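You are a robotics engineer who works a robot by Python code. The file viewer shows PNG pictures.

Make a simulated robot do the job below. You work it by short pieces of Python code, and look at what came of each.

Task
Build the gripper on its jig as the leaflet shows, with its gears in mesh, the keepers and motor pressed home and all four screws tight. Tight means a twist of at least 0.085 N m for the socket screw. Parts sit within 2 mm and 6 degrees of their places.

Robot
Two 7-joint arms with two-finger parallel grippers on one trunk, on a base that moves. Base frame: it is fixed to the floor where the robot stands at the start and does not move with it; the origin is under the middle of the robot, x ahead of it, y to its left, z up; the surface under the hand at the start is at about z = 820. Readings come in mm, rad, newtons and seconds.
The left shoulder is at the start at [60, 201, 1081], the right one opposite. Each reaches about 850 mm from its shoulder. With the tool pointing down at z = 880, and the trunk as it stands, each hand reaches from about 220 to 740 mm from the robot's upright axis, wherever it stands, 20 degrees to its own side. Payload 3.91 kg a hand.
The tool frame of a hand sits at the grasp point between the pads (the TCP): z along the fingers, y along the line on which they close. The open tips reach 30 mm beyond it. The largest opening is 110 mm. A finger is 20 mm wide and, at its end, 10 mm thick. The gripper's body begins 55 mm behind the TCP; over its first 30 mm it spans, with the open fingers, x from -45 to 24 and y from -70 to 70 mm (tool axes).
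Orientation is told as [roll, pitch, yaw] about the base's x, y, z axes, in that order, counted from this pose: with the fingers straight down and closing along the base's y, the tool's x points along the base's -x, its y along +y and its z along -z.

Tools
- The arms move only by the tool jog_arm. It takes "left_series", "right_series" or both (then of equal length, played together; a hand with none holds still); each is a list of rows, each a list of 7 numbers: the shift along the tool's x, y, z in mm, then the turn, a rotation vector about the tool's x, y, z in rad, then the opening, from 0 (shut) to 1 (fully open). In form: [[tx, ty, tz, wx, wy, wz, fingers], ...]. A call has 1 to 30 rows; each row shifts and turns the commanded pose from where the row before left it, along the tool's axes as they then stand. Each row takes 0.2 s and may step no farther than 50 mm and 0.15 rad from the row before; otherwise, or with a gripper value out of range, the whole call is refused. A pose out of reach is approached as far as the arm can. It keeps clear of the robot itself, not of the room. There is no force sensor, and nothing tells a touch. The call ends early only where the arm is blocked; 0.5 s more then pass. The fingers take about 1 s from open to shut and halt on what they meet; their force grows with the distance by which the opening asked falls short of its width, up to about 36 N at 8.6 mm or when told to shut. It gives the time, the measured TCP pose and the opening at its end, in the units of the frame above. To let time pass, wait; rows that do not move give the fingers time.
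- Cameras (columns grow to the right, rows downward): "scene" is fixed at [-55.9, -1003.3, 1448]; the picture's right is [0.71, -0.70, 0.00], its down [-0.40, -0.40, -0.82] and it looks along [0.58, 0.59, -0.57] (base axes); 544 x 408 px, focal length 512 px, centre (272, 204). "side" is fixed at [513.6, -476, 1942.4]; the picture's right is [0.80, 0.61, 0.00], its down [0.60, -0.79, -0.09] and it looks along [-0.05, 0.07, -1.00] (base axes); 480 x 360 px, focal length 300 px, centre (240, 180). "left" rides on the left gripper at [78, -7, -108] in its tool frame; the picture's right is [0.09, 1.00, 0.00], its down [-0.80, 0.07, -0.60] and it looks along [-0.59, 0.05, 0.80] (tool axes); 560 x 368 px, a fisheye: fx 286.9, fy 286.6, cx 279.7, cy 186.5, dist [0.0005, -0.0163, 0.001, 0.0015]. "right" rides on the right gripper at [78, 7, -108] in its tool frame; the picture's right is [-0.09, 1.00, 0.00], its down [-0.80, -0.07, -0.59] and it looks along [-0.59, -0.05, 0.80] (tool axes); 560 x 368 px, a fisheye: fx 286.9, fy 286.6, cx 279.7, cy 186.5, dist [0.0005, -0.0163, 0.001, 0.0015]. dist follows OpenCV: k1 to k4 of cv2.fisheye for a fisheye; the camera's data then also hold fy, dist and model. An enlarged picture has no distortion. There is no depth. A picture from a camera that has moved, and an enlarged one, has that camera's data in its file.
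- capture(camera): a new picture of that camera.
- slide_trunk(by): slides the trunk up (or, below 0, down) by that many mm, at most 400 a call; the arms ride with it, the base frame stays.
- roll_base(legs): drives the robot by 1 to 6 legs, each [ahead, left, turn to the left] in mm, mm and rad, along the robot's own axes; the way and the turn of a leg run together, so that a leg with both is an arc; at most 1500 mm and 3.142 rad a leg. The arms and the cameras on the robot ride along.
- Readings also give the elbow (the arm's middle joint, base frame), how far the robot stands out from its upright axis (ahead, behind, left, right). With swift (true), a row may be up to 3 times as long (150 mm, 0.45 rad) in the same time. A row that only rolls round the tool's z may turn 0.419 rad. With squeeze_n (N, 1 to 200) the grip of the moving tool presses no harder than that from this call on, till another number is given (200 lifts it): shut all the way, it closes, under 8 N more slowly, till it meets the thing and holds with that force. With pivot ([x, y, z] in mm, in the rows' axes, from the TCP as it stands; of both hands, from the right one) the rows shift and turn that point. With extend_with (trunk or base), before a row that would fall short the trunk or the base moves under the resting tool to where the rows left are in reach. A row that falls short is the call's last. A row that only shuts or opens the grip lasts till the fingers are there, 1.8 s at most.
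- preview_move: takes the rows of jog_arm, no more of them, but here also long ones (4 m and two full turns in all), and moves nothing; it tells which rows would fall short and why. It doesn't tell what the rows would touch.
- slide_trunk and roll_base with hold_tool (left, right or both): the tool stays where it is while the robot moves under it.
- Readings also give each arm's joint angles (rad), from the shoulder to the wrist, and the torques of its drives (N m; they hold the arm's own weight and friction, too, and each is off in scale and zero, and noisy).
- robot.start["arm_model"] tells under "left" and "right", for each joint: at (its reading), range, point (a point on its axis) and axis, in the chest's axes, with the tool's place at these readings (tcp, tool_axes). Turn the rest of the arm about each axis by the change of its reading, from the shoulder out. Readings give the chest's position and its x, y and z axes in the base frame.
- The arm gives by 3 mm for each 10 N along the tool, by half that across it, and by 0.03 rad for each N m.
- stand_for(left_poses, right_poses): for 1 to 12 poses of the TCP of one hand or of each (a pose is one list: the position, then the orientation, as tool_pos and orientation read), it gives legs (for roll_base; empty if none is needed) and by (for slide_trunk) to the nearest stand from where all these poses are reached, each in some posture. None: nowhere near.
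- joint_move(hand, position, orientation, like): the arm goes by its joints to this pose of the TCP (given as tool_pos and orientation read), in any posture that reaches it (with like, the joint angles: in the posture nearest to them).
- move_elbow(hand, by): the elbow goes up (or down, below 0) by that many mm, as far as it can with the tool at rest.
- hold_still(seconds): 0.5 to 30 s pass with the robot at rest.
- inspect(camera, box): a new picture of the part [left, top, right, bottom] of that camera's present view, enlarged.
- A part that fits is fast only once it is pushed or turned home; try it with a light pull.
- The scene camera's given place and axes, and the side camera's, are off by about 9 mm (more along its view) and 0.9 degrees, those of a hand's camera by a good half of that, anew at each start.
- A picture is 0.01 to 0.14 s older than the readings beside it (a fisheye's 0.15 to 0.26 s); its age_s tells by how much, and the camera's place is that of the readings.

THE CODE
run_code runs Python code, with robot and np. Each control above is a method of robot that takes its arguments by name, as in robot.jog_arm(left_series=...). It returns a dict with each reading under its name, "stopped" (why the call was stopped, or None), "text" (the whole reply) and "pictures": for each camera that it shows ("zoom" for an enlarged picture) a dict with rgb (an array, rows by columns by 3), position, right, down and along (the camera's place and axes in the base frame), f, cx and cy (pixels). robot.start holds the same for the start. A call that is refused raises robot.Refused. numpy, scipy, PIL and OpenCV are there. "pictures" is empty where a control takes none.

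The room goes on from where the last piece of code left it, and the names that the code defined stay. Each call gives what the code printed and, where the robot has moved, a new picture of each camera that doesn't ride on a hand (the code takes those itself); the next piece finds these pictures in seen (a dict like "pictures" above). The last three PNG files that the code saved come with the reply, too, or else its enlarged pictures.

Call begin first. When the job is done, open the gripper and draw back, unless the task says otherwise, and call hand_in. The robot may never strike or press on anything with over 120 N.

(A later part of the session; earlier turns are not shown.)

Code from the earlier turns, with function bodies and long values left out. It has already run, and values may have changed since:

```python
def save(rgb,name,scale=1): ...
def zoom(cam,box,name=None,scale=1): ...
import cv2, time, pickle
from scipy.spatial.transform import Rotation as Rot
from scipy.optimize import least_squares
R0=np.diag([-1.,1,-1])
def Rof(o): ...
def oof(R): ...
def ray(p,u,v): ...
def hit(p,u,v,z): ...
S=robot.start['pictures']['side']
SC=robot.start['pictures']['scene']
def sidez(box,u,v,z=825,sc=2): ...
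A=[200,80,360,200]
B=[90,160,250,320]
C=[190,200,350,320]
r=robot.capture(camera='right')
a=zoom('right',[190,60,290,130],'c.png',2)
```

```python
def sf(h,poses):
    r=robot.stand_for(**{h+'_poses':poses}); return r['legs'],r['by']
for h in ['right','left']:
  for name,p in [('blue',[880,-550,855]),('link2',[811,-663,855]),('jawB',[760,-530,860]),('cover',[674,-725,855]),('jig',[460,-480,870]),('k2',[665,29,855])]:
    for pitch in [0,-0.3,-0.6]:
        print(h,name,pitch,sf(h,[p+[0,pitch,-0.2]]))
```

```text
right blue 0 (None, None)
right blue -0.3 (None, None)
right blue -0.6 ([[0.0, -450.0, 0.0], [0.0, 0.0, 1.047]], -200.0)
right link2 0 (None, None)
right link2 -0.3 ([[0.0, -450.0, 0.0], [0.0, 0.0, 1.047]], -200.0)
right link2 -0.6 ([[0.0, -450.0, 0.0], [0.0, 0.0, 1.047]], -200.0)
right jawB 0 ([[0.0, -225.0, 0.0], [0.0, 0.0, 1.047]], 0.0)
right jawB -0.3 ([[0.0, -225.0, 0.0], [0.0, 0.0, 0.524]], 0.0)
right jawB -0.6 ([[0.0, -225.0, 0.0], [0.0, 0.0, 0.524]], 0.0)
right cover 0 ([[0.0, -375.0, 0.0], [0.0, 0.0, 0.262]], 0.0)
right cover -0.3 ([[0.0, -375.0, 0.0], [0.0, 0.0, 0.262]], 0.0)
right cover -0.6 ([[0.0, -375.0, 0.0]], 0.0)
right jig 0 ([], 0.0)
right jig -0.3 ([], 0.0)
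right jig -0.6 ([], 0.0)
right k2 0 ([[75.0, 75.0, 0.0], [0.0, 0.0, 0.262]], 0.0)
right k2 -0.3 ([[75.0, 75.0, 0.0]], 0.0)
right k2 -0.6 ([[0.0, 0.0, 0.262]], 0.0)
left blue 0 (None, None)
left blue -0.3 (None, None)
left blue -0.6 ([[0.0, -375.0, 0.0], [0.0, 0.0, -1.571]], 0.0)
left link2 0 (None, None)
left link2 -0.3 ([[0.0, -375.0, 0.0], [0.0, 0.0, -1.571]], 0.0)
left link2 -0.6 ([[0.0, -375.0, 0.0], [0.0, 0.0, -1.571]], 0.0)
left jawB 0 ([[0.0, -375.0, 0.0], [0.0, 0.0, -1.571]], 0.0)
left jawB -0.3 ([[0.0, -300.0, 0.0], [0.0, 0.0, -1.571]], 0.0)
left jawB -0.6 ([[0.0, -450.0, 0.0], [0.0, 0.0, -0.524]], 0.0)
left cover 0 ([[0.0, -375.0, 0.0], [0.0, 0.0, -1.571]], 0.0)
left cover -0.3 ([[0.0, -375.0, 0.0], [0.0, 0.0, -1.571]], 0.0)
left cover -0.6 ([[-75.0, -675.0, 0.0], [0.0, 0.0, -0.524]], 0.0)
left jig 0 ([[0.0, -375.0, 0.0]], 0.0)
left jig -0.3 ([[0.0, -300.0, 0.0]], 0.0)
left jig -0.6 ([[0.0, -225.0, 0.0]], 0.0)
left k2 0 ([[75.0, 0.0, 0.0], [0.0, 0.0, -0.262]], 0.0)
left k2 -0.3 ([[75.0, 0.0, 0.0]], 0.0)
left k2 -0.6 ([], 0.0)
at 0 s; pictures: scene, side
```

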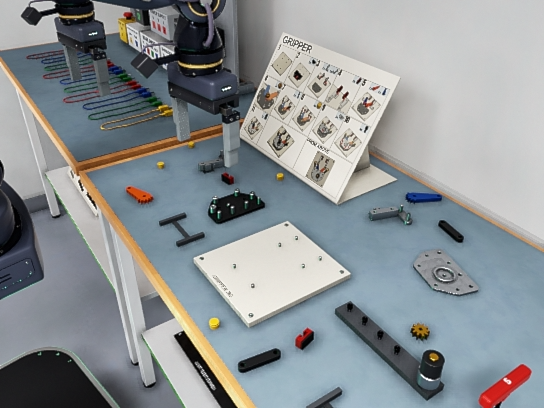

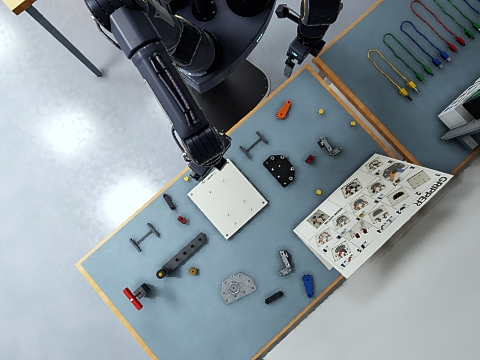

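```python
ST={}
def upd(r):
    for k,v in r.items():
        if k not in('pictures','text'): ST[k]=v
    if r.get('stopped'): print('STOPPED:',r['stopped'])
    return r
upd(robot.start)
def meas(h): return np.array(ST[h+'_tool_pos'],float),Rof(ST[h+'_orientation'])
def tri(obs):
    A=np.zeros((3,3));b=np.zeros(3)
    for o,d in obs:
        M=np.eye(3)-np.outer(d,d);A+=M;b+=M@o
    X=np.linalg.solve(A,b)
    return X,[round(float(np.linalg.norm(np.cross(X-o,d))),2) for o,d in obs]
print('key top',tri([(SC['position'],ray(SC,505,383)),(S['position'],ray(S,132,299))]))
print('leaflet top',tri([(SC['position'],ray(SC,400,76)),(S['position'],ray(S,347,278))]))
print('leaflet top2',tri([(SC['position'],ray(SC,284,32)),(S['position'],ray(S,453,175))]))
print('motor top',tri([(SC['position'],ray(SC,433,357)),(S['position'],ray(S,161,274))]))
r=upd(robot.roll_base(legs=[[0,0,-0.2],[45,-378,0]])); print(r['text'])
```

```text
key top (array([ 413.842, -927.927,  927.255]), [4.76, 4.76])
leaflet top (array([ 878.467, -447.884, 1058.602]), [6.79, 6.79])
leaflet top2 (array([ 965.101,  -11.537, 1043.842]), [2.31, 2.31])
motor top (array([ 435.402, -828.503,  867.932]), [3.74, 3.74])
time_s: 3.5
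left_tool_pos: [336.5, -472.3, 1104.0]
left_orientation: [0.004, 0.002, -0.193]
left_width: 109.9
left_joint angles: [-0.777, 0.496, -0.047, 1.616, -0.246, 1.279, 0.834]
left_joint torques: [-3.01, -10.19, 1.35, -6.23, -0.04, 0.1, -0.03]
left_elbow: [180.1, -213.0, 1399.7]
right_tool_pos: [251.7, -858.7, 1107.1]
right_orientation: [0.002, 0.001, -0.193]
right_width: 110.0
right_joint angles: [-0.157, 0.075, -0.583, 1.648, -0.286, 1.297, -0.361]
right_joint torques: [-3.12, -5.26, 1.14, -6.4, -0.03, 0.01, 0.02]
right_elbow: [-5.7, -700.2, 1397.0]
trunk travel left (down, up): [-525.0, 65.0]
robot x, y, heading: [-25.4, -375.8, -0.19]
stands out: [430.0, 287.0, 298.0, 491.0]
chest position: [-26.2, -376.4, 1080.3]
chest axes: [[0.9815, -0.1916, -0.0014], [0.1916, 0.9815, 0.0012], [0.0012, -0.0014, 1.0]]
at 3 s; pictures: scene, side
```

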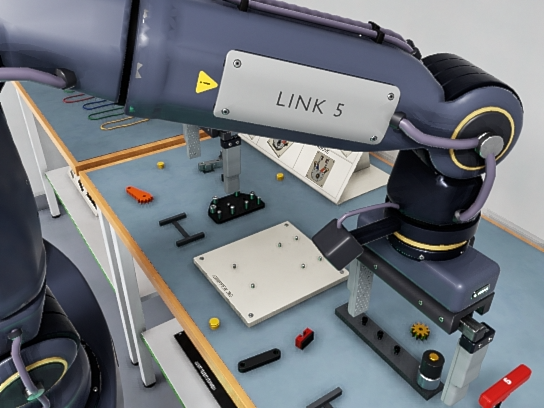

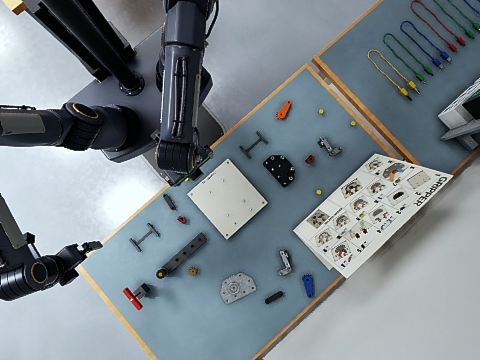

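```python
CMD={h:list(meas(h)) for h in('left','right')}
GRIP={'left':1.0,'right':1.0}
def resync(h=None):
    for hh in ([h] if h else ['left','right']): CMD[hh]=list(meas(hh))
def rows_to(p0,Ra,p1,Rb,g,step=40,astep=0.13,n=None):
    w=Rot.from_matrix(Ra.T@Rb).as_rotvec()
    if n is None: n=max(1,int(np.ceil(max(np.linalg.norm(p1-p0)/step,np.linalg.norm(w)/astep)-1e-9)))
    rows=[];R=Ra.copy();dR=Rot.from_rotvec(w/n).as_matrix()
    for i in range(n):
        rows.append([float(x) for x in list(R.T@((p1-p0)/n))+list(w/n)]+[float(g)]);R=R@dR
    return rows
def play(h,rows,**kw):
    r=None
    for i in range(0,len(rows),30):
        ch=rows[i:i+30]
        r=upd(robot.jog_arm(**{h+'_series':ch},**kw))
        if r['stopped']:
            print(r['text']); resync(h); raise RuntimeError('stopped: '+str(r['stopped']))
        p,R=CMD[h]
        for row in ch:
            p=p+R@np.array(row[:3]);R=R@Rot.from_rotvec(row[3:6]).as_matrix()
        CMD[h]=[p,R];GRIP[h]=ch[-1][6]
    return r
def err(h):
    p,R=meas(h);return p-CMD[h][0],Rot.from_matrix(R@CMD[h][1].T).as_rotvec()
def go(h,p=None,R=None,g=None,step=40,astep=0.13,**kw):
    p0,Ra=CMD[h]
    p=p0 if p is None else np.array(p,float)
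    if R is None:R=Ra
    elif np.shape(R)==(3,):R=Rof(R)
    g=GRIP[h] if g is None else g
    return play(h,rows_to(p0,Ra,p,R,g,step,astep),**kw)
def rel(h,d,**kw): return go(h,CMD[h][0]+np.array(d,float),**kw)
for i in range(6):
    r=rel('left',[0,0,-10]); print(r['time_s'],*err('left'),'| R',*err('right'),r['robot x, y, heading'],r['chest position'])
print(r.keys(), r['pictures'].keys())
for i in range(3):
    r=upd(robot.hold_still(seconds=0.5)); print(r['time_s'],*err('left'),'| R',*err('right'),r['robot x, y, heading'],r['chest position'])
```

```text
4.7 [-0.4  0.8  1.1] [-0.     0.     0.002] | R [-0.7  1.7  0.8] [0. 0. 0.] [-25.4, -375.6, -0.19] [-26.2, -376.0, 1080.3]
5.2 [-0.6  3.4 -1.1] [-0.     0.     0.002] | R [-0.6  1.6  0.7] [0. 0. 0.] [-25.4, -375.6, -0.19] [-26.2, -376.1, 1080.3]
5.9 [-0.5  0.7 -0.5] [-0.     0.     0.002] | R [-0.6  1.6  0.7] [0. 0. 0.] [-25.4, -375.7, -0.19] [-26.2, -376.1, 1080.3]
6.4 [-0.2  3.1 -1.7] [-0.     0.     0.002] | R [-0.6  1.6  0.7] [0. 0. 0.] [-25.4, -375.7, -0.19] [-26.2, -376.1, 1080.3]
7.0 [-0.4  3.1 -0.1] [-0.     0.     0.002] | R [-0.5  1.6  0.7] [0. 0. 0.] [-25.4, -375.7, -0.19] [-26.1, -376.1, 1080.3]
7.6 [-1.3  2.7  0.6] [-0.     0.     0.002] | R [-0.5  1.5  0.7] [0. 0. 0.] [-25.4, -375.6, -0.19] [-26.1, -376.1, 1080.3]
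dict_keys(['stopped', 'text', 'time_s', 'left_tool_pos', 'left_orientation', 'left_width', 'left_joint angles', 'left_joint torques', 'left_elbow', 'right_tool_pos', 'right_orientation', 'right_width', 'right_joint angles', 'right_joint torques', 'right_elbow', "left joints allow a turn about the tool's z of", 'trunk travel left (down, up)', 'robot x, y, heading', 'stands out', 'chest position', 'chest axes', 'pictures']) dict_keys([])
8.1 [-1.7  2.8  0.9] [-0.     0.     0.002] | R [-0.6  1.6  0.7] [0. 0. 0.] [-25.4, -375.6, -0.19] [-26.2, -376.1, 1080.3]
8.6 [-1.7  2.8  0.9] [-0.     0.     0.002] | R [-0.6  1.6  0.7] [0. 0. 0.] [-25.4, -375.6, -0.19] [-26.2, -376.1, 1080.3]
9.1 [-1.7  2.8  0.9] [-0.     0.     0.002] | R [-0.6  1.6  0.7] [0. 0. 0.] [-25.4, -375.6, -0.19] [-26.2, -376.1, 1080.3]
at 9 s; pictures: scene, side
```

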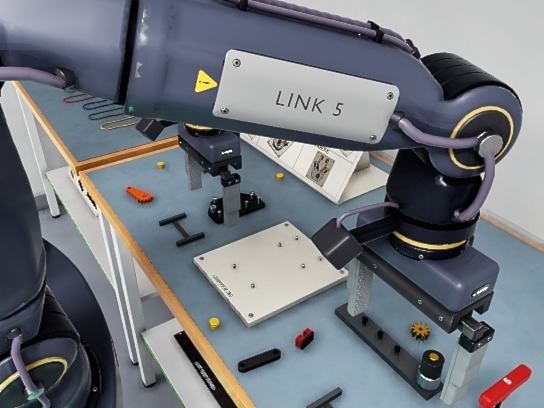

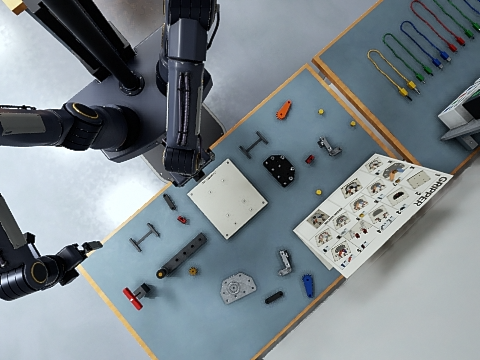

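```python
PL=robot.start['pictures']
def camR(p):
    M=np.array([p['right'],p['down'],p['along']],float).T
    U,_,Vt=np.linalg.svd(M);return U@Vt
_c={h:robot.capture(camera=h)['pictures'][h] for h in('left','right')}
NOM={}
for h in('left','right'):
    p,R=meas(h);NOM[h]=(R.T@(_c[h]['position']-p),R.T@camR(_c[h]));print(NOM[h], repr(_c[h]['dist']*1000), _c[h]['right']*1000)
KF=np.array([[286.9,0,279.7],[0,286.6,186.5],[0,0,1.]]);DF=np.array(_c['left']['dist'],float)
HE={h:[np.zeros(3),np.zeros(3)] for h in('left','right','scene','side')}   # corrections in camera axes: shift, rotvec
def fix(p,cam):
    """camera pose with calibration applied"""
    Rn=camR(p);q=dict(p);q['cam']=cam
    q['o']=np.array(p['position'],float)+Rn@HE[cam][0];q['R']=Rn@Rot.from_rotvec(HE[cam][1]).as_matrix()
    q['o_n']=np.array(p['position'],float);q['R_n']=Rn
    return q
def campose(cam):
    if cam in('left','right'):
        p,R=meas(cam);o=p+R@NOM[cam][0];Rn=R@NOM[cam][1]
    else: o=np.array(PL[cam]['position'],float);Rn=camR(PL[cam])
    return o+Rn@HE[cam][0],Rn@Rot.from_rotvec(HE[cam][1]).as_matrix()
def proj(q,X):
    c=(np.asarray(X,float)-q['o'])@q['R'];return np.stack([q['f']*c[...,0]/c[...,2]+q['cx'],q['f']*c[...,1]/c[...,2]+q['cy']],-1)
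def rayq(q,u,v):
    d=q['R']@np.array([(u-q['cx'])/q['f'],(v-q['cy'])/q['f'],1.]);return d/np.linalg.norm(d)
def hitq(q,u,v,z):
    d=rayq(q,u,v);return q['o']+d*(z-q['o'][2])/d[2]
def basepx(cam,X):
    o,R=campose(cam);c=R.T@(np.asarray(X,float)-o)
    if cam in('left','right'):
        r=np.hypot(c[0],c[1]);th=np.arctan2(r,c[2]);td=th*(1+DF[0]*th**2+DF[1]*th**4+DF[2]*th**6+DF[3]*th**8)
        return np.array([286.9*td*c[0]/r+279.7,286.6*td*c[1]/r+186.5]),np.linalg.norm(c)
    p=PL[cam];return np.array([p['f']*c[0]/c[2]+p['cx'],p['f']*c[1]/c[2]+p['cy']]),c[2]
SIZE={'left':(560,368),'right':(560,368),'scene':(544,408),'side':(480,360)}
def look(cam,X,half=None,name=None,scale=1.5):
    uv,d=basepx(cam,X);W,H=SIZE[cam]
    f=287 if cam in('left','right') else PL[cam]['f']
    hmin={'left':44,'right':44,'scene':34,'side':30}[cam]
    hp=hmin if half is None else max(hmin,f*half/d)
    hp=min(hp,H/2-1)
    if not(0<uv[0]<W and 0<uv[1]<H): return None
    cx=np.clip(uv[0],hp,W-hp);cy=np.clip(uv[1],hp,H-hp)
    p=robot.inspect(camera=cam,box=[int(round(cx-hp)),int(round(cy-hp)),int(round(cx+hp)),int(round(cy+hp))])['pictures']['zoom']
    q=fix(p,cam)
    if cam in('left','right'): q['tool']=meas(cam);q['cmd']=[CMD[cam][0].copy(),CMD[cam][1].copy()]
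    if name: save(q['rgb'],name,scale)
    return q
def ortho(q,c,half,res=0.1,yaw=0):
    """top-down picture of the plane z=c[2]; up = +x (turned by yaw), left = +y"""
    n=int(round(2*half/res));a=(np.arange(n)-(n-1)/2)*res
    ex=np.array([np.cos(yaw),np.sin(yaw),0]);ey=np.array([-np.sin(yaw),np.cos(yaw),0])
    X=np.asarray(c,float)-a[:,None,None]*ex-a[None,:,None]*ey
    uv=proj(q,X).astype(np.float32)
    im=cv2.remap(np.ascontiguousarray(q['rgb']).astype(np.uint8),uv[...,0]-PO,uv[...,1]-PO,cv2.INTER_CUBIC)
    return im,(lambda col,row:np.asarray(c,float)-(row-(n-1)/2)*res*ex-(col-(n-1)/2)*res*ey)
PO=0.0
def tile(ims,name,cols=None,scale=1):
    ims=[np.asarray(i).astype(np.uint8) for i in ims];cols=cols or len(ims)
    h=max(i.shape[0] for i in ims);w=max(i.shape[1] for i in ims);rows=-(-len(ims)//cols)
    T=np.zeros((rows*h,cols*w,3),np.uint8)
    for k,i in enumerate(ims):T[(k//cols)*h:(k//cols)*h+i.shape[0],(k%cols)*w:(k%cols)*w+i.shape[1]]=i
    save(T,name,scale)
go('left',[460,-480,1000],[0,0,-0.2]); print(*err('left'))
r=robot.capture(camera='left');save(r['pictures']['left']['rgb'],'a.png',2)
JS=[sidez(B,577,155,832),sidez(B,737,338,832),sidez(B,900,191,832),sidez(B,741,13,832)];print(JS)
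qs=[look('left',X) for X in JS]
tile([q['rgb'] for q in qs if q],'b.png',2)
```

```text
(array([  78.092,   -5.05 , -108.465]), array([[ 0.086, -0.802, -0.591],
       [ 0.996,  0.069,  0.05 ],
       [ 0.001, -0.593,  0.805]])) array([  0.5, -16.3,   1. ,   1.5]) [104.9 994.4   3.5]
(array([  76.901,    6.301, -108.411]), array([[-0.088, -0.801, -0.592],
       [ 0.996, -0.072, -0.051],
       [-0.001, -0.594,  0.805]])) array([  0.5, -16.3,   1. ,   1.5]) [277.2 960.8   3.4]
[-0.4  3.4  0.7] [-0.     0.004 -0.003]
[array([ 345.173, -550.576,  832.   ]), array([ 540.241, -588.625,  832.   ]), array([ 573.925, -413.187,  832.   ]), array([ 380.61 , -375.514,  832.   ])]
at 10 s; pictures: scene, side, a.png, b.png
```

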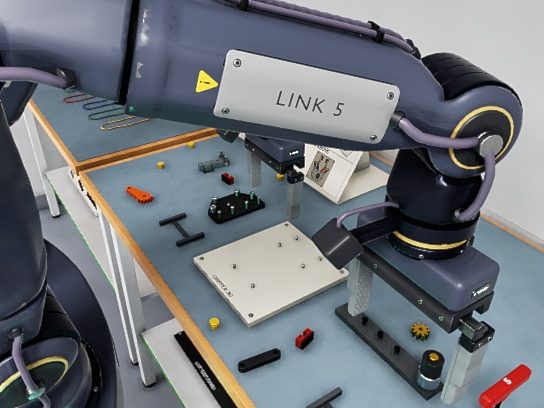

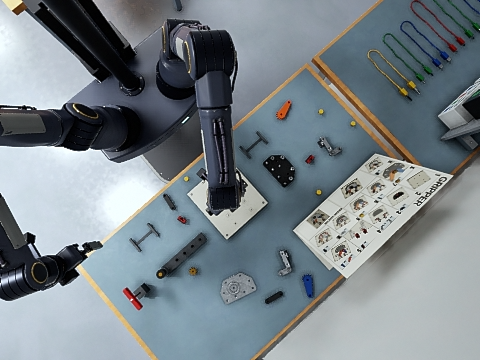

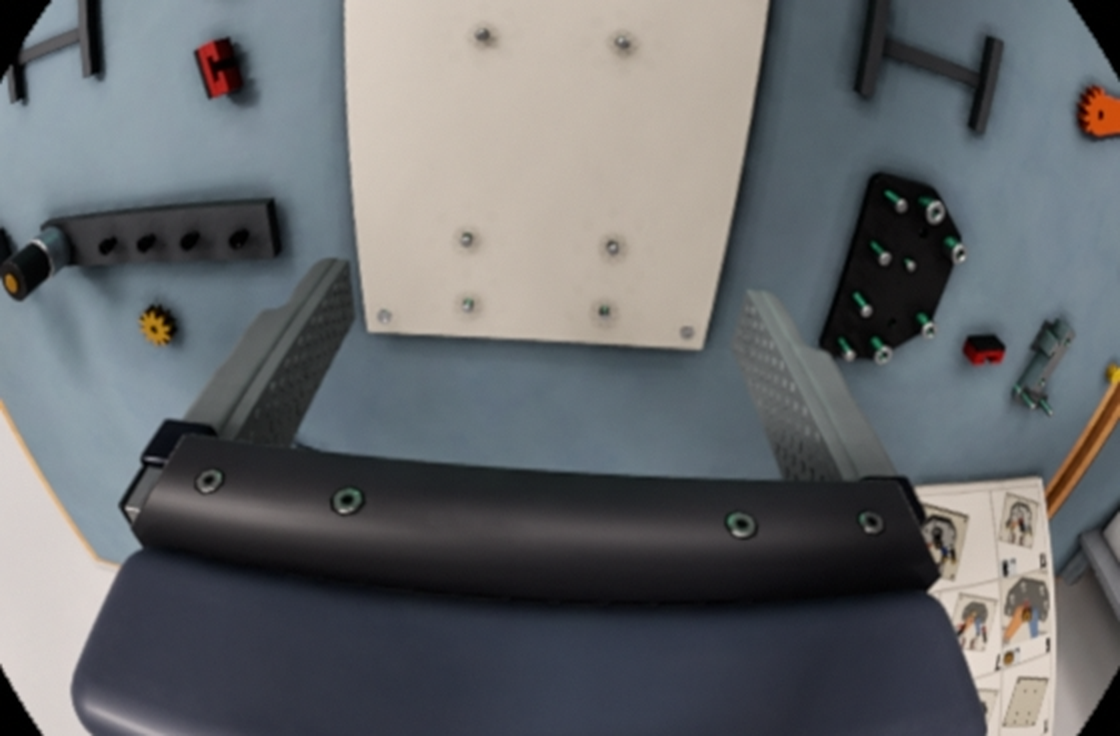

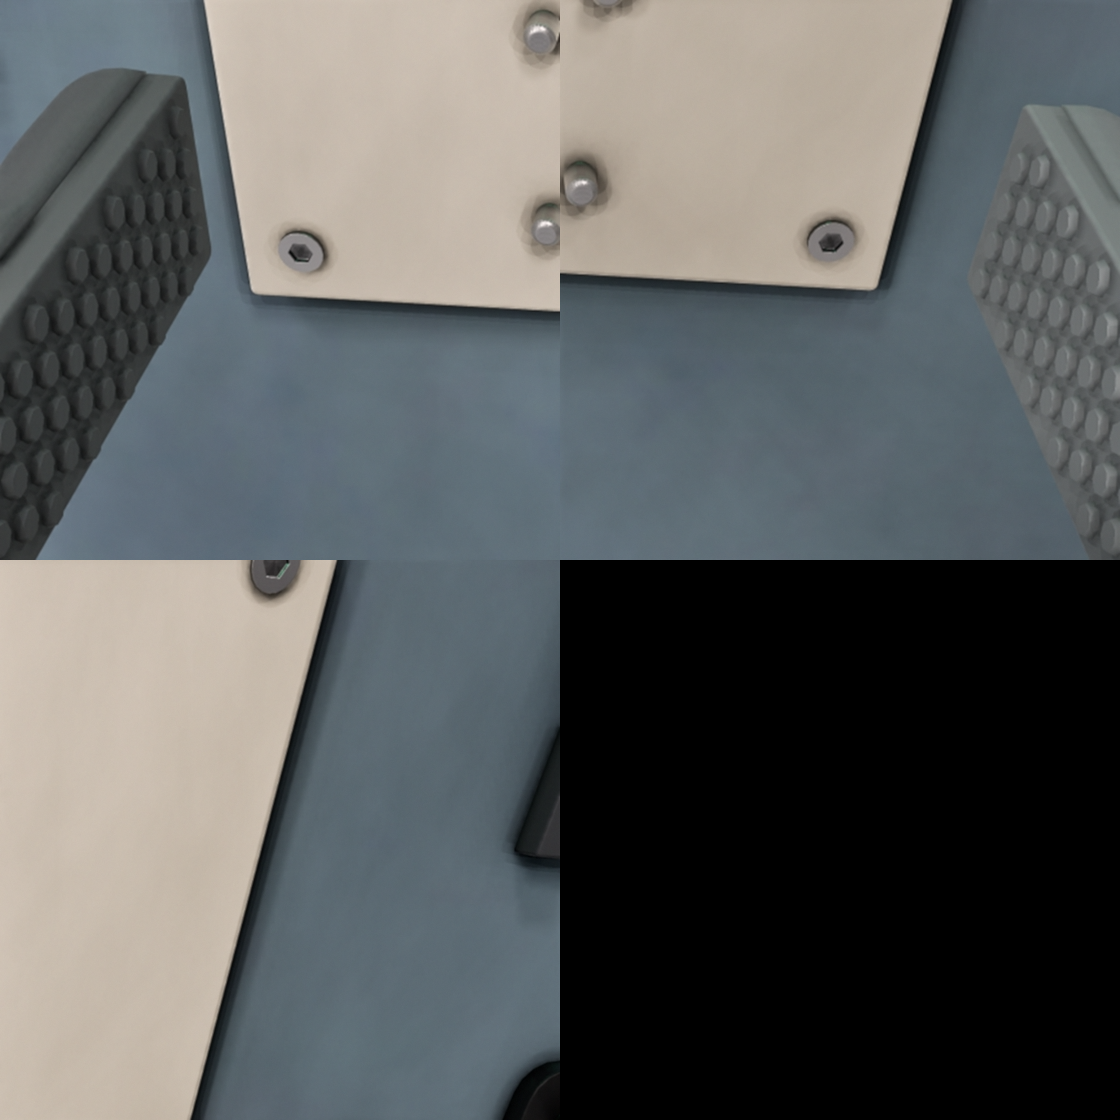

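```python
for h in('left','right'):
    s=-1 if h=='left' else 1
    NOM[h]=(np.array([78,7*s,-108.]),NOM[h][1])
JC=np.mean(JS,0)
def campos_tool(h,q): # tool pose implied by the picture's own camera data
    R=q['R_n']@NOM[h][1].T; return q['o_n']-R@NOM[h][0],R
CAL={'left':[],'right':[]}
def calview(h,p,o):
    go(h,p,o); upd(robot.hold_still(seconds=0.5))
    qs=[look(h,X) for X in JS]
    CAL[h].append(qs);q=[x for x in qs if x][0]
    pt,Rt=campos_tool(h,q)
    print('meas-cmd',*err(h),'cam-cmd',pt-CMD[h][0],Rot.from_matrix(Rt@CMD[h][1].T).as_rotvec()*1000,sum(x is not None for x in qs))
posesL=[([380,-460,1040],[0,0,-0.2]),([380,-460,1000],[0,0,-0.2]),([370,-460,960],[0,0,-0.2]),([370,-460,920],[0,0,-0.2]),([400,-480,1000],[0,0.25,-0.2]),([420,-480,980],[0,0.4,-0.2]),
 ([420,-420,1000],[0,0,-0.9]),([450,-400,1000],[0,0,-1.5]),([450,-400,960],[0,0.2,-1.5]),([400,-420,980],[-0.3,0,-0.7]),([400,-500,1000],[0,0,0.4]),([440,-480,1000],[0,0,1.0]),([400,-440,980],[0.3,0.1,0.2]),([500,-480,920],[0,0,-0.2]),([500,-480,960],[0,0.2,-0.2])]
for p,o in posesL: calview('left',p,o)
```

```text
meas-cmd [-1.8  2.7 -0.5] [-0.001  0.001 -0.003] cam-cmd [-1.004  4.341 -0.791] [-0.372 -1.364  1.498] 4
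meas-cmd [-1.7  2.8  0.7] [-0.    -0.001 -0.002] cam-cmd [0.801 3.131 0.542] [ 0.369 -0.577  0.341] 4
meas-cmd [0.5 1.6 0.6] [-0.    -0.001 -0.002] cam-cmd [-0.806  2.449  0.615] [-0.534 -1.418  0.541] 4
meas-cmd [-1.9  0.6 -0.3] [-0.    -0.001 -0.002] cam-cmd [-0.986  1.477 -0.872] [-1.333 -1.492  2.008] 4
meas-cmd [0.8 1.4 1.1] [-0.005  0.002 -0.001] cam-cmd [2.608 3.26  0.184] [-3.442 -0.274  0.651] 4
meas-cmd [-1.2  1.6  0.4] [ 0.     0.001 -0.   ] cam-cmd [ 2.142  2.78  -0.214] [ 1.703 -4.318  0.523] 4
meas-cmd [-1.3  2.6 -0.3] [0.001 0.001 0.   ] cam-cmd [0.907 2.337 0.429] [-1.228  0.749  0.333] 4
meas-cmd [-0.8  1.8 -0.3] [ 0.001  0.002 -0.002] cam-cmd [ 0.46   2.386 -0.098] [-2.9    1.809  0.712] 4
meas-cmd [-0.7  1.9 -1.4] [ 0.004 -0.002 -0.002] cam-cmd [-0.08   1.021 -0.582] [ 1.497 -3.866 -0.4  ] 4
meas-cmd [-1.2  3.1  0.9] [-0.001 -0.002  0.002] cam-cmd [ 0.03   3.081 -0.266] [ 1.164 -1.366  6.943] 4
meas-cmd [-1.   0.8  0.3] [-0.003 -0.002  0.001] cam-cmd [ 0.594  2.922 -0.823] [-0.115 -4.051  1.62 ] 4
meas-cmd [-1.5  2.3 -2.8] [-0.     0.    -0.002] cam-cmd [-0.948  2.427 -0.899] [ 3.141 -2.27  -0.774] 3
meas-cmd [-2.1  1.5  0.1] [ 0.    -0.001  0.003] cam-cmd [ 0.039  2.099 -0.902] [ 0.107 -3.111  5.816] 4
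meas-cmd [0.8 3.6 0.2] [-0.001  0.002  0.004] cam-cmd [2.322 2.999 0.408] [-0.734 -1.308  5.318] 2
meas-cmd [-1.4  3.5 -0.1] [-0.005 -0.002 -0.004] cam-cmd [0.426 3.332 0.043] [-4.881 -2.966 -3.82 ] 2
at 36 s; pictures: scene, side, 160_zoom.png, 163_zoom.png, 164_zoom.png
```

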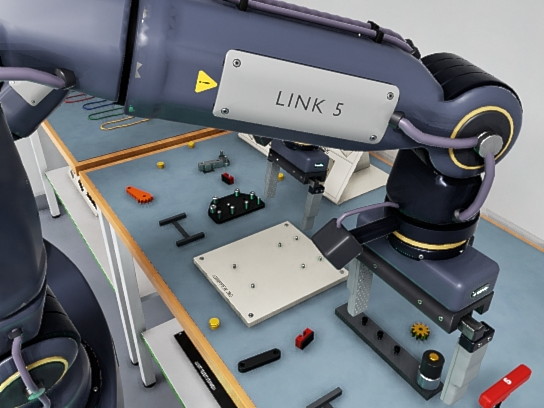

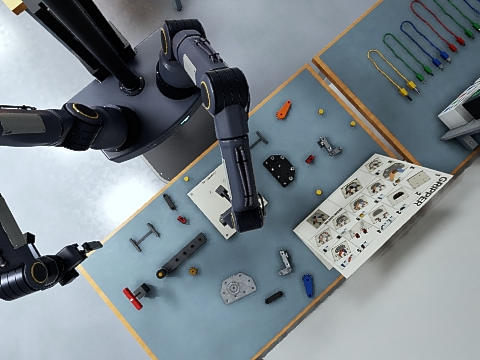

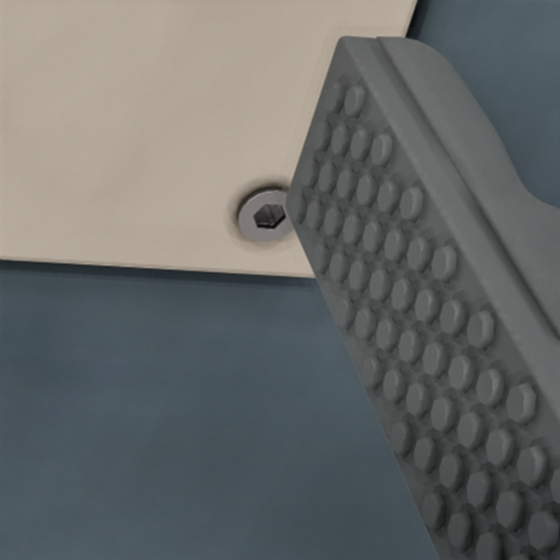

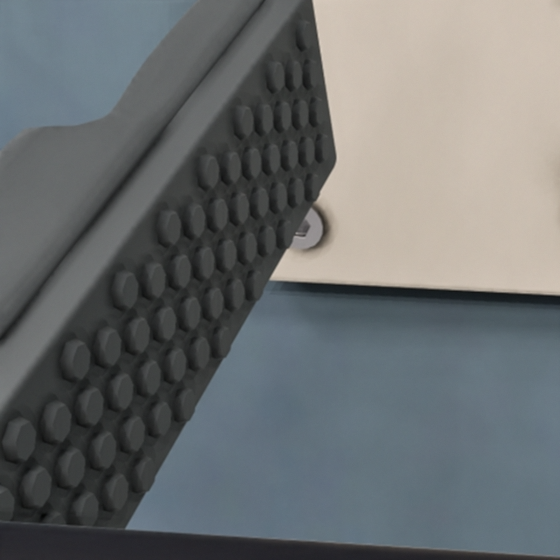

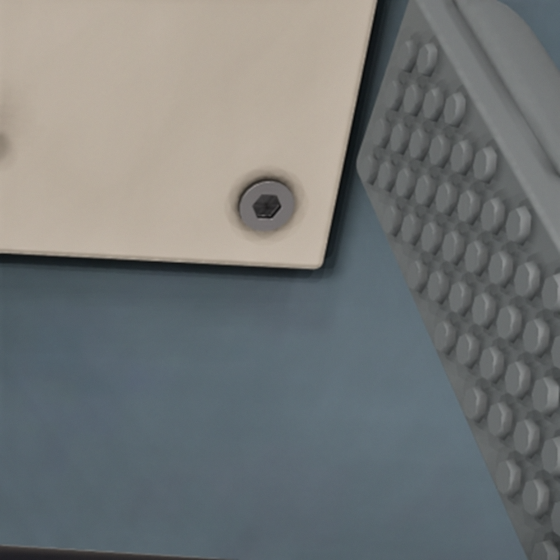

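```python
from scipy import ndimage as ndi
def samp(q,X,sig=0.8):
    key='_f%.1f'%sig
    if key not in q: q[key]=cv2.GaussianBlur(np.asarray(q['rgb'],np.float32),(0,0),sig)
    uv=proj(q,X);im=q[key]
    out=np.stack([ndi.map_coordinates(im[...,k],[uv[...,1]-PO,uv[...,0]-PO],order=1,mode='nearest') for k in range(3)],-1)
    ok=(uv[...,0]>1)&(uv[...,0]<im.shape[1]-2)&(uv[...,1]>1)&(uv[...,1]<im.shape[0]-2)
    return out,ok
def coarse_circle(q,c,r,search=6,res=0.1,pol=0):
    half=search+r+1
    im,f=ortho(q,c,half,res);g=cv2.GaussianBlur(im.astype(np.float32),(0,0),1.5)
    n=int(r/res)+4;yy,xx=np.mgrid[-n:n+1,-n:n+1];d=np.hypot(xx,yy)+1e-6;ring=np.exp(-(d-r/res)**2/(2*1.5**2));ring/=ring.sum()
    gg=g.mean(2);gx=cv2.Sobel(gg,cv2.CV_32F,1,0);gy=cv2.Sobel(gg,cv2.CV_32F,0,1);m=np.hypot(gx,gy)+1e-6
    w=np.minimum(m,25)/25
    if pol==0:
        c2=(gx*gx-gy*gy)/m**2*w;s2=2*gx*gy/m**2*w
        sc=cv2.filter2D(c2,-1,(ring*(xx*xx-yy*yy)/d**2).astype(np.float32))+cv2.filter2D(s2,-1,(ring*2*xx*yy/d**2).astype(np.float32))
    else:
        sc=pol*(cv2.filter2D(gx/m*w,-1,(ring*xx/d).astype(np.float32))+cv2.filter2D(gy/m*w,-1,(ring*yy/d).astype(np.float32)))
    N=im.shape[0];Y,Xx=np.mgrid[:N,:N];sc[np.hypot(Y-N/2,Xx-N/2)*res>search]=-9
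    row,col=np.unravel_index(np.argmax(sc),sc.shape);return f(col,row),float(sc.max())
def fit_circle(q,c,r,s=0.6,pol=0,free_r=True,arc=None,N=72):
    """horizontal circle in the plane z=c[2]. pol +1: brighter outside. arc=(dir angle, half width)"""
    c=np.array(c,float);ang=np.arange(N)*2*np.pi/N
    if arc is not None: ang=arc[0]+np.linspace(-arc[1],arc[1],N)
    n=np.stack([np.cos(ang),np.sin(ang),0*ang],1)
    for it in range(3):
        t=np.arange(-s,s+1e-6,0.03)
        P,ok=samp(q,c+n[:,None,:]*(r+t)[None,:,None])
        G=np.gradient(P,axis=1);G=ndi.gaussian_filter1d(G,1.5,axis=1)
        m=np.linalg.norm(G,axis=2) if pol==0 else pol*G.sum(2)/1.7
        k=np.argmax(m,1);mx=m.max(1);good=ok.all(1)&(k>0)&(k<len(t)-1)&(mx>0.25*np.median(mx))
        if good.sum()<10: return c,r,9,0
        E=(c+n*(r+t[k])[:,None])[good,:2]
        fr=lambda x:np.hypot(*(E-x[:2]).T)-(x[2] if free_r else r)
        o=least_squares(fr,[c[0],c[1],r],loss='cauchy',f_scale=0.06);c[:2]=o.x[:2]
        if free_r:r=o.x[2]
        e=fr(o.x);s=max(0.3,s*0.7)
    return c,r,float(np.median(np.abs(e))),float((np.abs(e)<0.12).sum()/N)
def draw_circle(im,c0,c,r,half,res=0.1,col=(255,0,0)):
    n=im.shape[0];u=(n-1)/2-(c[1]-c0[1])/res;v=(n-1)/2-(c[0]-c0[0])/res
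    for a in np.arange(0,360,20): 
        x=int(round(u+r/res*np.cos(np.radians(a))));y=int(round(v+r/res*np.sin(np.radians(a))))
        if 0<=x<n and 0<=y<n: im[y,x]=col
    return im
ims=[];DET={}
def detect_cal(h,z=832):
    ims=[]
    for i,qs in enumerate(CAL[h]):
        for j,q in enumerate(qs):
            if q is None: ims.append(np.zeros((100,100,3)));continue
            q.update(fix(q,h))
            c0=np.array([JS[j][0],JS[j][1],JS[j][2]]);c,sc=coarse_circle(q,c0,4.5,search=18,res=0.15,pol=1)
            c,r,e,fr=fit_circle(q,c,4.5,s=0.8,pol=1)
            DET[h,i,j]=(q,c,r,e,fr,sc);print(i,j,c-c0,round(r,2),round(e,3),round(fr,2),round(sc,2))
            im,_=ortho(q,c,7.5,0.15);ims.append(draw_circle(im,c,c,r,7.5,0.15))
    tile(ims,'a.png',12)
detect_cal('left')
```

```text
0 0 [-6.616  1.279  0.   ] 4.88 0.103 0.56 0.74
0 1 [-11.509   5.16    0.   ] 3.87 0.133 0.18 0.65
0 2 [-13.953   0.882   0.   ] 4.05 0.119 0.18 0.63
0 3 [-11.141  -1.161   0.   ] 4.67 0.067 0.65 0.85
1 0 [-6.083  0.241  0.   ] 4.66 0.056 0.51 0.68
1 1 [-11.235   4.186   0.   ] 4.22 0.106 0.21 0.67
1 2 [-13.602  -0.707   0.   ] 3.99 0.145 0.18 0.68
1 3 [-9.8   -2.342  0.   ] 4.63 0.11 0.46 0.79
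2 0 [-6.084  1.413  0.   ] 3.96 0.07 0.4 0.68
2 1 [  9.093 -15.861   0.   ] 4.43 0.145 0.24 0.16
2 2 [-17.765   3.306   0.   ] 4.84 0.146 0.24 0.1
2 3 [-10.257  -1.464   0.   ] 4.6 0.047 0.5 0.75
3 0 [-6.316  1.434  0.   ] 3.94 0.05 0.42 0.67
3 1 [-16.817   8.051   0.   ] 4.18 0.103 0.44 0.07
3 2 [2.4   8.452 0.   ] 4.68 0.091 0.36 0.04
3 3 [-10.77   -2.155   0.   ] 4.52 0.098 0.44 0.73
4 0 [-5.581  1.178  0.   ] 4.56 0.037 0.56 0.66
4 1 [-7.027  9.061  0.   ] 4.42 0.113 0.36 0.04
4 2 [-18.143   4.238   0.   ] 4.69 0.14 0.35 0.18
4 3 [-9.861 -1.898  0.   ] 4.81 0.097 0.42 0.81
5 0 [-4.551  1.86   0.   ] 4.05 0.066 0.44 0.6
5 1 [-12.471 -13.055   0.   ] 4.55 0.094 0.21 0.16
5 2 [ -7.898 -13.203   0.   ] 4.45 0.105 0.31 0.04
5 3 [-9.19  -1.473  0.   ] 4.78 0.09 0.49 0.8
6 0 [-7.376  1.522  0.   ] 4.28 0.059 0.44 0.68
6 1 [-12.011   4.139   0.   ] 3.97 0.12 0.22 0.67
6 2 [11.405  5.483  0.   ] 4.42 0.097 0.32 0.37
6 3 [-11.437  -0.948   0.   ] 4.83 0.06 0.6 0.87
7 0 [-7.659  5.155  0.   ] 4.33 0.045 0.56 0.65
7 1 [-9.994  8.178  0.   ] 4.14 0.053 0.21 0.65
7 2 [-15.303   5.381   0.   ] 4.3 0.146 0.12 0.62
7 3 [-10.836   1.968   0.   ] 4.46 0.094 0.21 0.66
8 0 [ 9.429 -3.949  0.   ] 4.43 0.072 0.26 0.57
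8 1 [11.286 -6.461  0.   ] 4.65 0.151 0.28 0.09
8 2 [-3.879 17.934  0.   ] 4.12 0.158 0.24 0.41
8 3 [-11.434   1.865   0.   ] 4.16 0.083 0.19 0.67
9 0 [-8.013  2.181  0.   ] 4.39 0.043 0.49 0.71
9 1 [-17.459   6.134   0.   ] 4.87 0.144 0.28 0.23
9 2 [ -9.897 -11.414   0.   ] 4.4 0.114 0.24 0.35
9 3 [-11.973  -0.592   0.   ] 4.83 0.067 0.57 0.87
10 0 [-4.223  0.989  0.   ] 4.7 0.092 0.61 0.89
10 1 [-7.934  6.532  0.   ] 4.07 0.105 0.25 0.44
10 2 [-11.682   0.527   0.   ] 3.94 0.048 0.31 0.65
10 3 [-8.303 -2.216  0.   ] 4.76 0.051 0.72 0.76
11 1 [-7.317  3.85   0.   ] 4.01 0.081 0.24 0.63
11 2 [-9.335  0.1    0.   ] 4.0 0.123 0.21 0.7
11 3 [-5.028 -2.203  0.   ] 4.43 0.135 0.18 0.72
12 0 [-4.026  0.19   0.   ] 4.81 0.111 0.56 0.76
12 1 [-8.351  4.207  0.   ] 5.08 0.05 0.35 0.46
12 2 [12.077 10.998  0.   ] 4.43 0.127 0.31 0.07
12 3 [-8.629 -3.221  0.   ] 4.68 0.118 0.46 0.73
13 1 [-9.342  4.696  0.   ] 4.56 0.087 0.28 0.41
13 2 [-11.546  -1.433   0.   ] 4.32 0.066 0.25 0.64
14 1 [-8.598  3.644  0.   ] 4.43 0.093 0.31 0.41
14 2 [-13.308  -0.72    0.   ] 4.43 0.084 0.25 0.65
at 36 s; pictures: a.png
```

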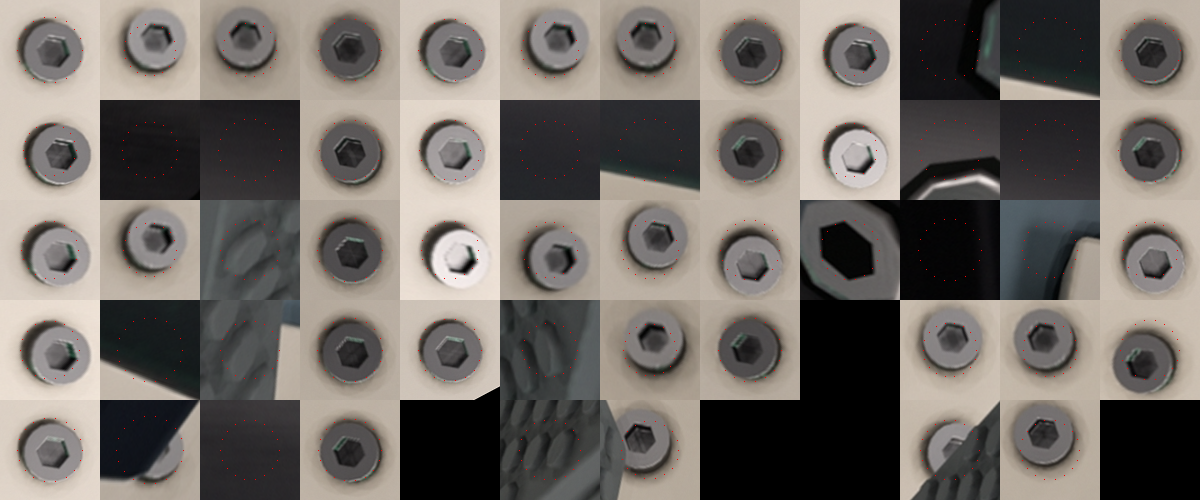

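```python
def ring_var(q,c,r0,r1,search=2.5,res=0.08):
    im,f=ortho(q,c,search+r1+0.5,res);g=cv2.GaussianBlur(im.astype(np.float32),(0,0),0.8)
    n=int(r1/res)+2;yy,xx=np.mgrid[-n:n+1,-n:n+1];d=np.hypot(xx,yy)*res;k=((d>=r0)&(d<=r1)).astype(np.float32);k/=k.sum()
    m=cv2.filter2D(g,-1,k);v=(cv2.filter2D(g*g,-1,k)-m*m).sum(2)
    N=im.shape[0];Y,Xx=np.mgrid[:N,:N];v[np.hypot(Y-N/2,Xx-N/2)*res>search]=1e9
    row,col=np.unravel_index(np.argmin(v),v.shape);return f(col,row),float(np.sqrt(max(v.min(),0)/3))
def detect_screw(q,c0,search=9):
    c,sc=coarse_circle(q,c0,4.5,search=search,res=0.15,pol=1)
    if sc<0.4: return None
    c,sd=ring_var(q,c,3.1,4.4)
    c,r,e,fr=fit_circle(q,c,4.5,s=0.4,pol=0)
    return c,r,e,fr,sd
JS=[np.array(x)+d for x,d in zip(JS,[[-6,1,0],[-9,4,0],[-12,0,0],[-10,-1,0]])]
def detect_cal(h):
    ims=[]
    for k in [k for k in DET if k[0]==h]: del DET[k]
    for i,qs in enumerate(CAL[h]):
        for j,q in enumerate(qs):
            if q is None: continue
            q.update(fix(q,h));d=detect_screw(q,JS[j])
            if d is None: continue
            c,r,e,fr,sd=d
            ok=fr>0.6 and abs(r-4.5)<0.2
            print(i,j,(c-JS[j])[:2],round(r,2),round(e,3),round(fr,2),round(sd,1),ok)
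            if ok: DET[h,i,j]=(q,proj(q,c))
            im,_=ortho(q,c,7.5,0.15);ims.append(draw_circle(im,c,c,r,7.5,0.15))
    tile(ims,'a.png',12)
detect_cal('left')
```

```text
0 0 [-0.824 -0.306] 4.36 0.052 0.83 10.4 True
0 1 [-0.77   0.094] 4.42 0.033 0.85 6.7 True
0 2 [0.118 1.52 ] 4.43 0.065 0.68 5.6 True
0 3 [-0.991 -0.151] 4.61 0.054 0.57 4.1 False
1 0 [-0.451 -1.624] 4.44 0.03 0.81 9.8 True
1 1 [-0.53  -1.299] 4.42 0.052 0.76 6.4 True
1 2 [ 0.49  -0.139] 4.42 0.056 0.74 5.8 True
1 3 [-0.299 -1.679] 4.66 0.06 0.44 3.9 False
2 0 [-0.95 -1.1 ] 4.46 0.027 0.85 9.3 True
2 3 [-0.752 -0.666] 4.52 0.029 0.47 3.7 False
3 0 [-1.05  -1.224] 4.46 0.03 0.86 9.2 True
3 3 [-1.201 -1.192] 4.5 0.031 0.68 4.4 True
4 0 [-0.238 -0.71 ] 4.41 0.051 0.69 10.7 True
4 3 [ 0.301 -0.473] 4.7 0.057 0.6 5.1 False
5 0 [ 0.122 -0.341] 4.31 0.052 0.99 8.1 True
5 3 [ 0.384 -0.204] 4.31 0.042 0.69 7.0 True
6 0 [-2.439 -1.095] 4.43 0.036 0.71 9.1 True
6 1 [-1.345 -0.981] 4.45 0.034 0.82 6.4 True
6 3 [-1.808 -0.359] 4.38 0.032 0.76 5.9 True
7 0 [-3.026  2.653] 4.28 0.038 0.74 17.6 False
7 1 [-2.419  2.723] 4.45 0.036 0.9 5.6 True
7 2 [-1.409  4.116] 4.45 0.041 0.92 4.2 True
7 3 [-3.129  2.606] 4.29 0.031 0.79 9.0 False
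8 3 [-3.786  2.138] 4.6 0.061 0.49 8.2 False
9 0 [-2.844 -0.491] 4.42 0.054 0.81 10.5 True
9 3 [-2.305 -0.005] 4.36 0.032 0.88 6.4 True
10 0 [ 1.524 -0.452] 4.35 0.032 0.86 10.4 True
10 1 [2.314 3.864] 4.57 0.065 0.31 8.4 False
10 2 [2.034 0.014] 4.39 0.075 0.74 6.6 True
10 3 [ 1.808 -0.895] 4.46 0.03 0.67 6.7 True
11 1 [ 3.461 -0.632] 4.47 0.047 0.64 4.1 True
11 2 [4.368 1.088] 4.46 0.031 0.81 5.5 True
11 3 [ 2.846 -0.08 ] 4.45 0.03 0.75 8.0 True
12 0 [ 1.696 -1.346] 4.33 0.057 0.78 11.8 True
12 1 [1.195 1.342] 4.63 0.067 0.35 36.7 False
12 3 [ 1.355 -2.185] 4.7 0.055 0.57 6.1 False
13 1 [-0.534  2.055] 4.54 0.087 0.35 8.2 False
13 2 [2.1   0.126] 4.5 0.032 0.68 14.2 True
14 1 [ 0.35  -0.276] 4.39 0.089 0.4 33.4 False
14 2 [1.093 0.275] 4.49 0.053 0.44 4.3 False
at 36 s; pictures: a.png
```

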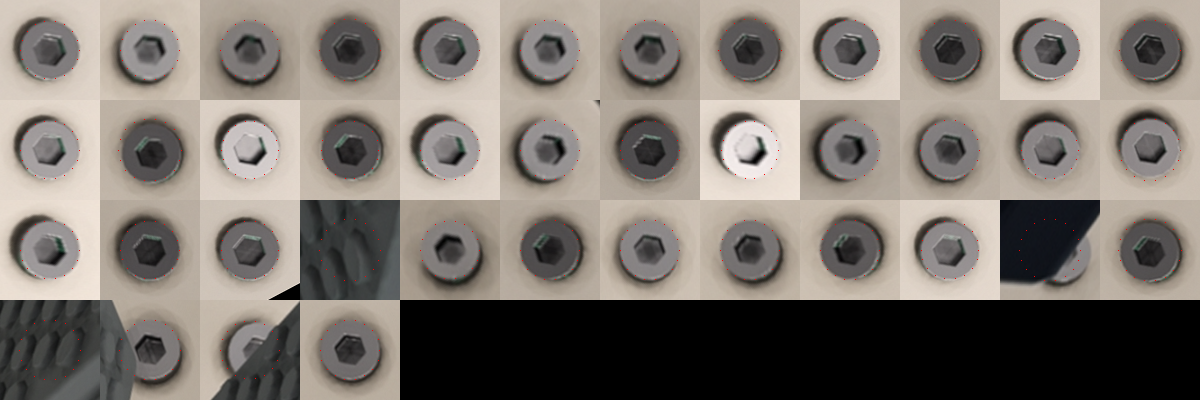

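```python
def detect_cal(h,verbose=False):
    ims=[]
    for k in [k for k in DET if k[0]==h]: del DET[k]
    for i,qs in enumerate(CAL[h]):
        for j,q in enumerate(qs):
            if q is None: continue
            q.update(fix(q,h));d=detect_screw(q,JS[j])
            if d is None: continue
            c,r,e,fr,sd=d
            ok=fr>0.42 and abs(r-4.45)<0.27 and sd<20
            if ok:
                DET[h,i,j]=(q,proj(q,c))
                im,_=ortho(q,c,7.5,0.15);ims.append(draw_circle(im,c,c,r,7.5,0.15))
    tile(ims,'a.png',12)
detect_cal('left'); DET.pop(('left',8,3),None)
def ba(h,src):
    keys=[k for k in DET if k[0]==h]
    def res(x):
        out=[]
        for k in keys:
            q,uv=DET[k]
            if src=='cam':o,Rn=q['o_n'],q['R_n']
            else:
                p,R=q['tool'] if src=='meas' else q['cmd']
                o,Rn=p+R@NOM[h][0],R@NOM[h][1]
            o2=o+Rn@x[:3];R2=Rn@Rot.from_rotvec(x[3:6]).as_matrix()
            c=R2.T@(x[6+3*k[2]:9+3*k[2]]-o2)
            out+=list((np.array([q['f']*c[0]/c[2]+q['cx'],q['f']*c[1]/c[2]+q['cy']])-uv)*c[2]/q['f'])
        return np.array(out)
    o=least_squares(res,np.r_[np.zeros(6),np.ravel(JS)],loss='soft_l1',f_scale=1.0)
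    print(src,'rms',np.sqrt(np.mean(res(o.x)**2)).round(3),o.x[:3],o.x[3:6]*1000,'\n',o.x[6:].reshape(4,3).round(1).tolist())
    return o.x,res(o.x).reshape(-1,2),keys
for s in('cam','meas','cmd'): x,rr,keys=ba('left',s)
for k,r_ in zip(keys,rr):print(k[1:],r_,end='; ')
```

```text
cam rms 0.467 [ 5.629 -1.347  2.227] [-2.037 -8.05   2.88 ] 
 [[338.9, -546.2, 831.1], [531.4, -583.4, 829.8], [564.3, -410.0, 829.3], [371.6, -373.8, 829.8]]
meas rms 0.598 [ 2.157  1.036 -0.755] [-6.193  5.768 -3.645] 
 [[339.5, -548.5, 834.3], [531.0, -581.9, 835.6], [562.5, -409.9, 834.9], [370.5, -375.5, 834.4]]
cmd rms 0.582 [ 2.401  1.486 -1.654] [-4.838  1.799 11.159] 
 [[339.0, -548.7, 835.2], [531.0, -585.8, 835.6], [564.5, -413.2, 835.0], [372.3, -376.6, 836.6]]
(0, 0) [ 0.298 -1.605]; (0, 1) [-0.087 -0.617]; (0, 2) [ 0.126 -1.657]; (0, 3) [ 0.353 -1.023]; (1, 0) [0.866 0.093]; (1, 1) [0.472 1.247]; (1, 2) [0.984 0.197]; (1, 3) [1.424 0.563]; (2, 0) [-0.43  -0.433]; (2, 3) [ 0.093 -0.013]; (3, 0) [-0.541 -0.431]; (3, 3) [-0.536 -0.095]; (4, 0) [0.026 0.907]; (4, 3) [0.023 0.563]; (5, 0) [0.256 0.355]; (5, 3) [0.433 0.013]; (6, 0) [ 0.015 -0.253]; (6, 1) [ 0.243 -0.367]; (6, 3) [ 0.116 -0.226]; (7, 0) [-0.428  0.911]; (7, 1) [-0.306  0.188]; (7, 2) [-0.325  0.053]; (7, 3) [-0.125  1.206]; (9, 0) [0.055 0.547]; (9, 3) [-0.251 -0.147]; (10, 0) [-0.762  0.268]; (10, 2) [-0.57   0.624]; (10, 3) [-0.947  0.026]; (11, 1) [-0.193 -0.306]; (11, 2) [-0.338 -0.279]; (11, 3) [-0.491 -0.385]; (12, 0) [ 0.483 -0.02 ]; (12, 3) [ 0.79  -0.482]; (13, 2) [0.383 0.437]; (14, 2) [-0.482 -0.275];
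at 36 s; pictures: a.png
```

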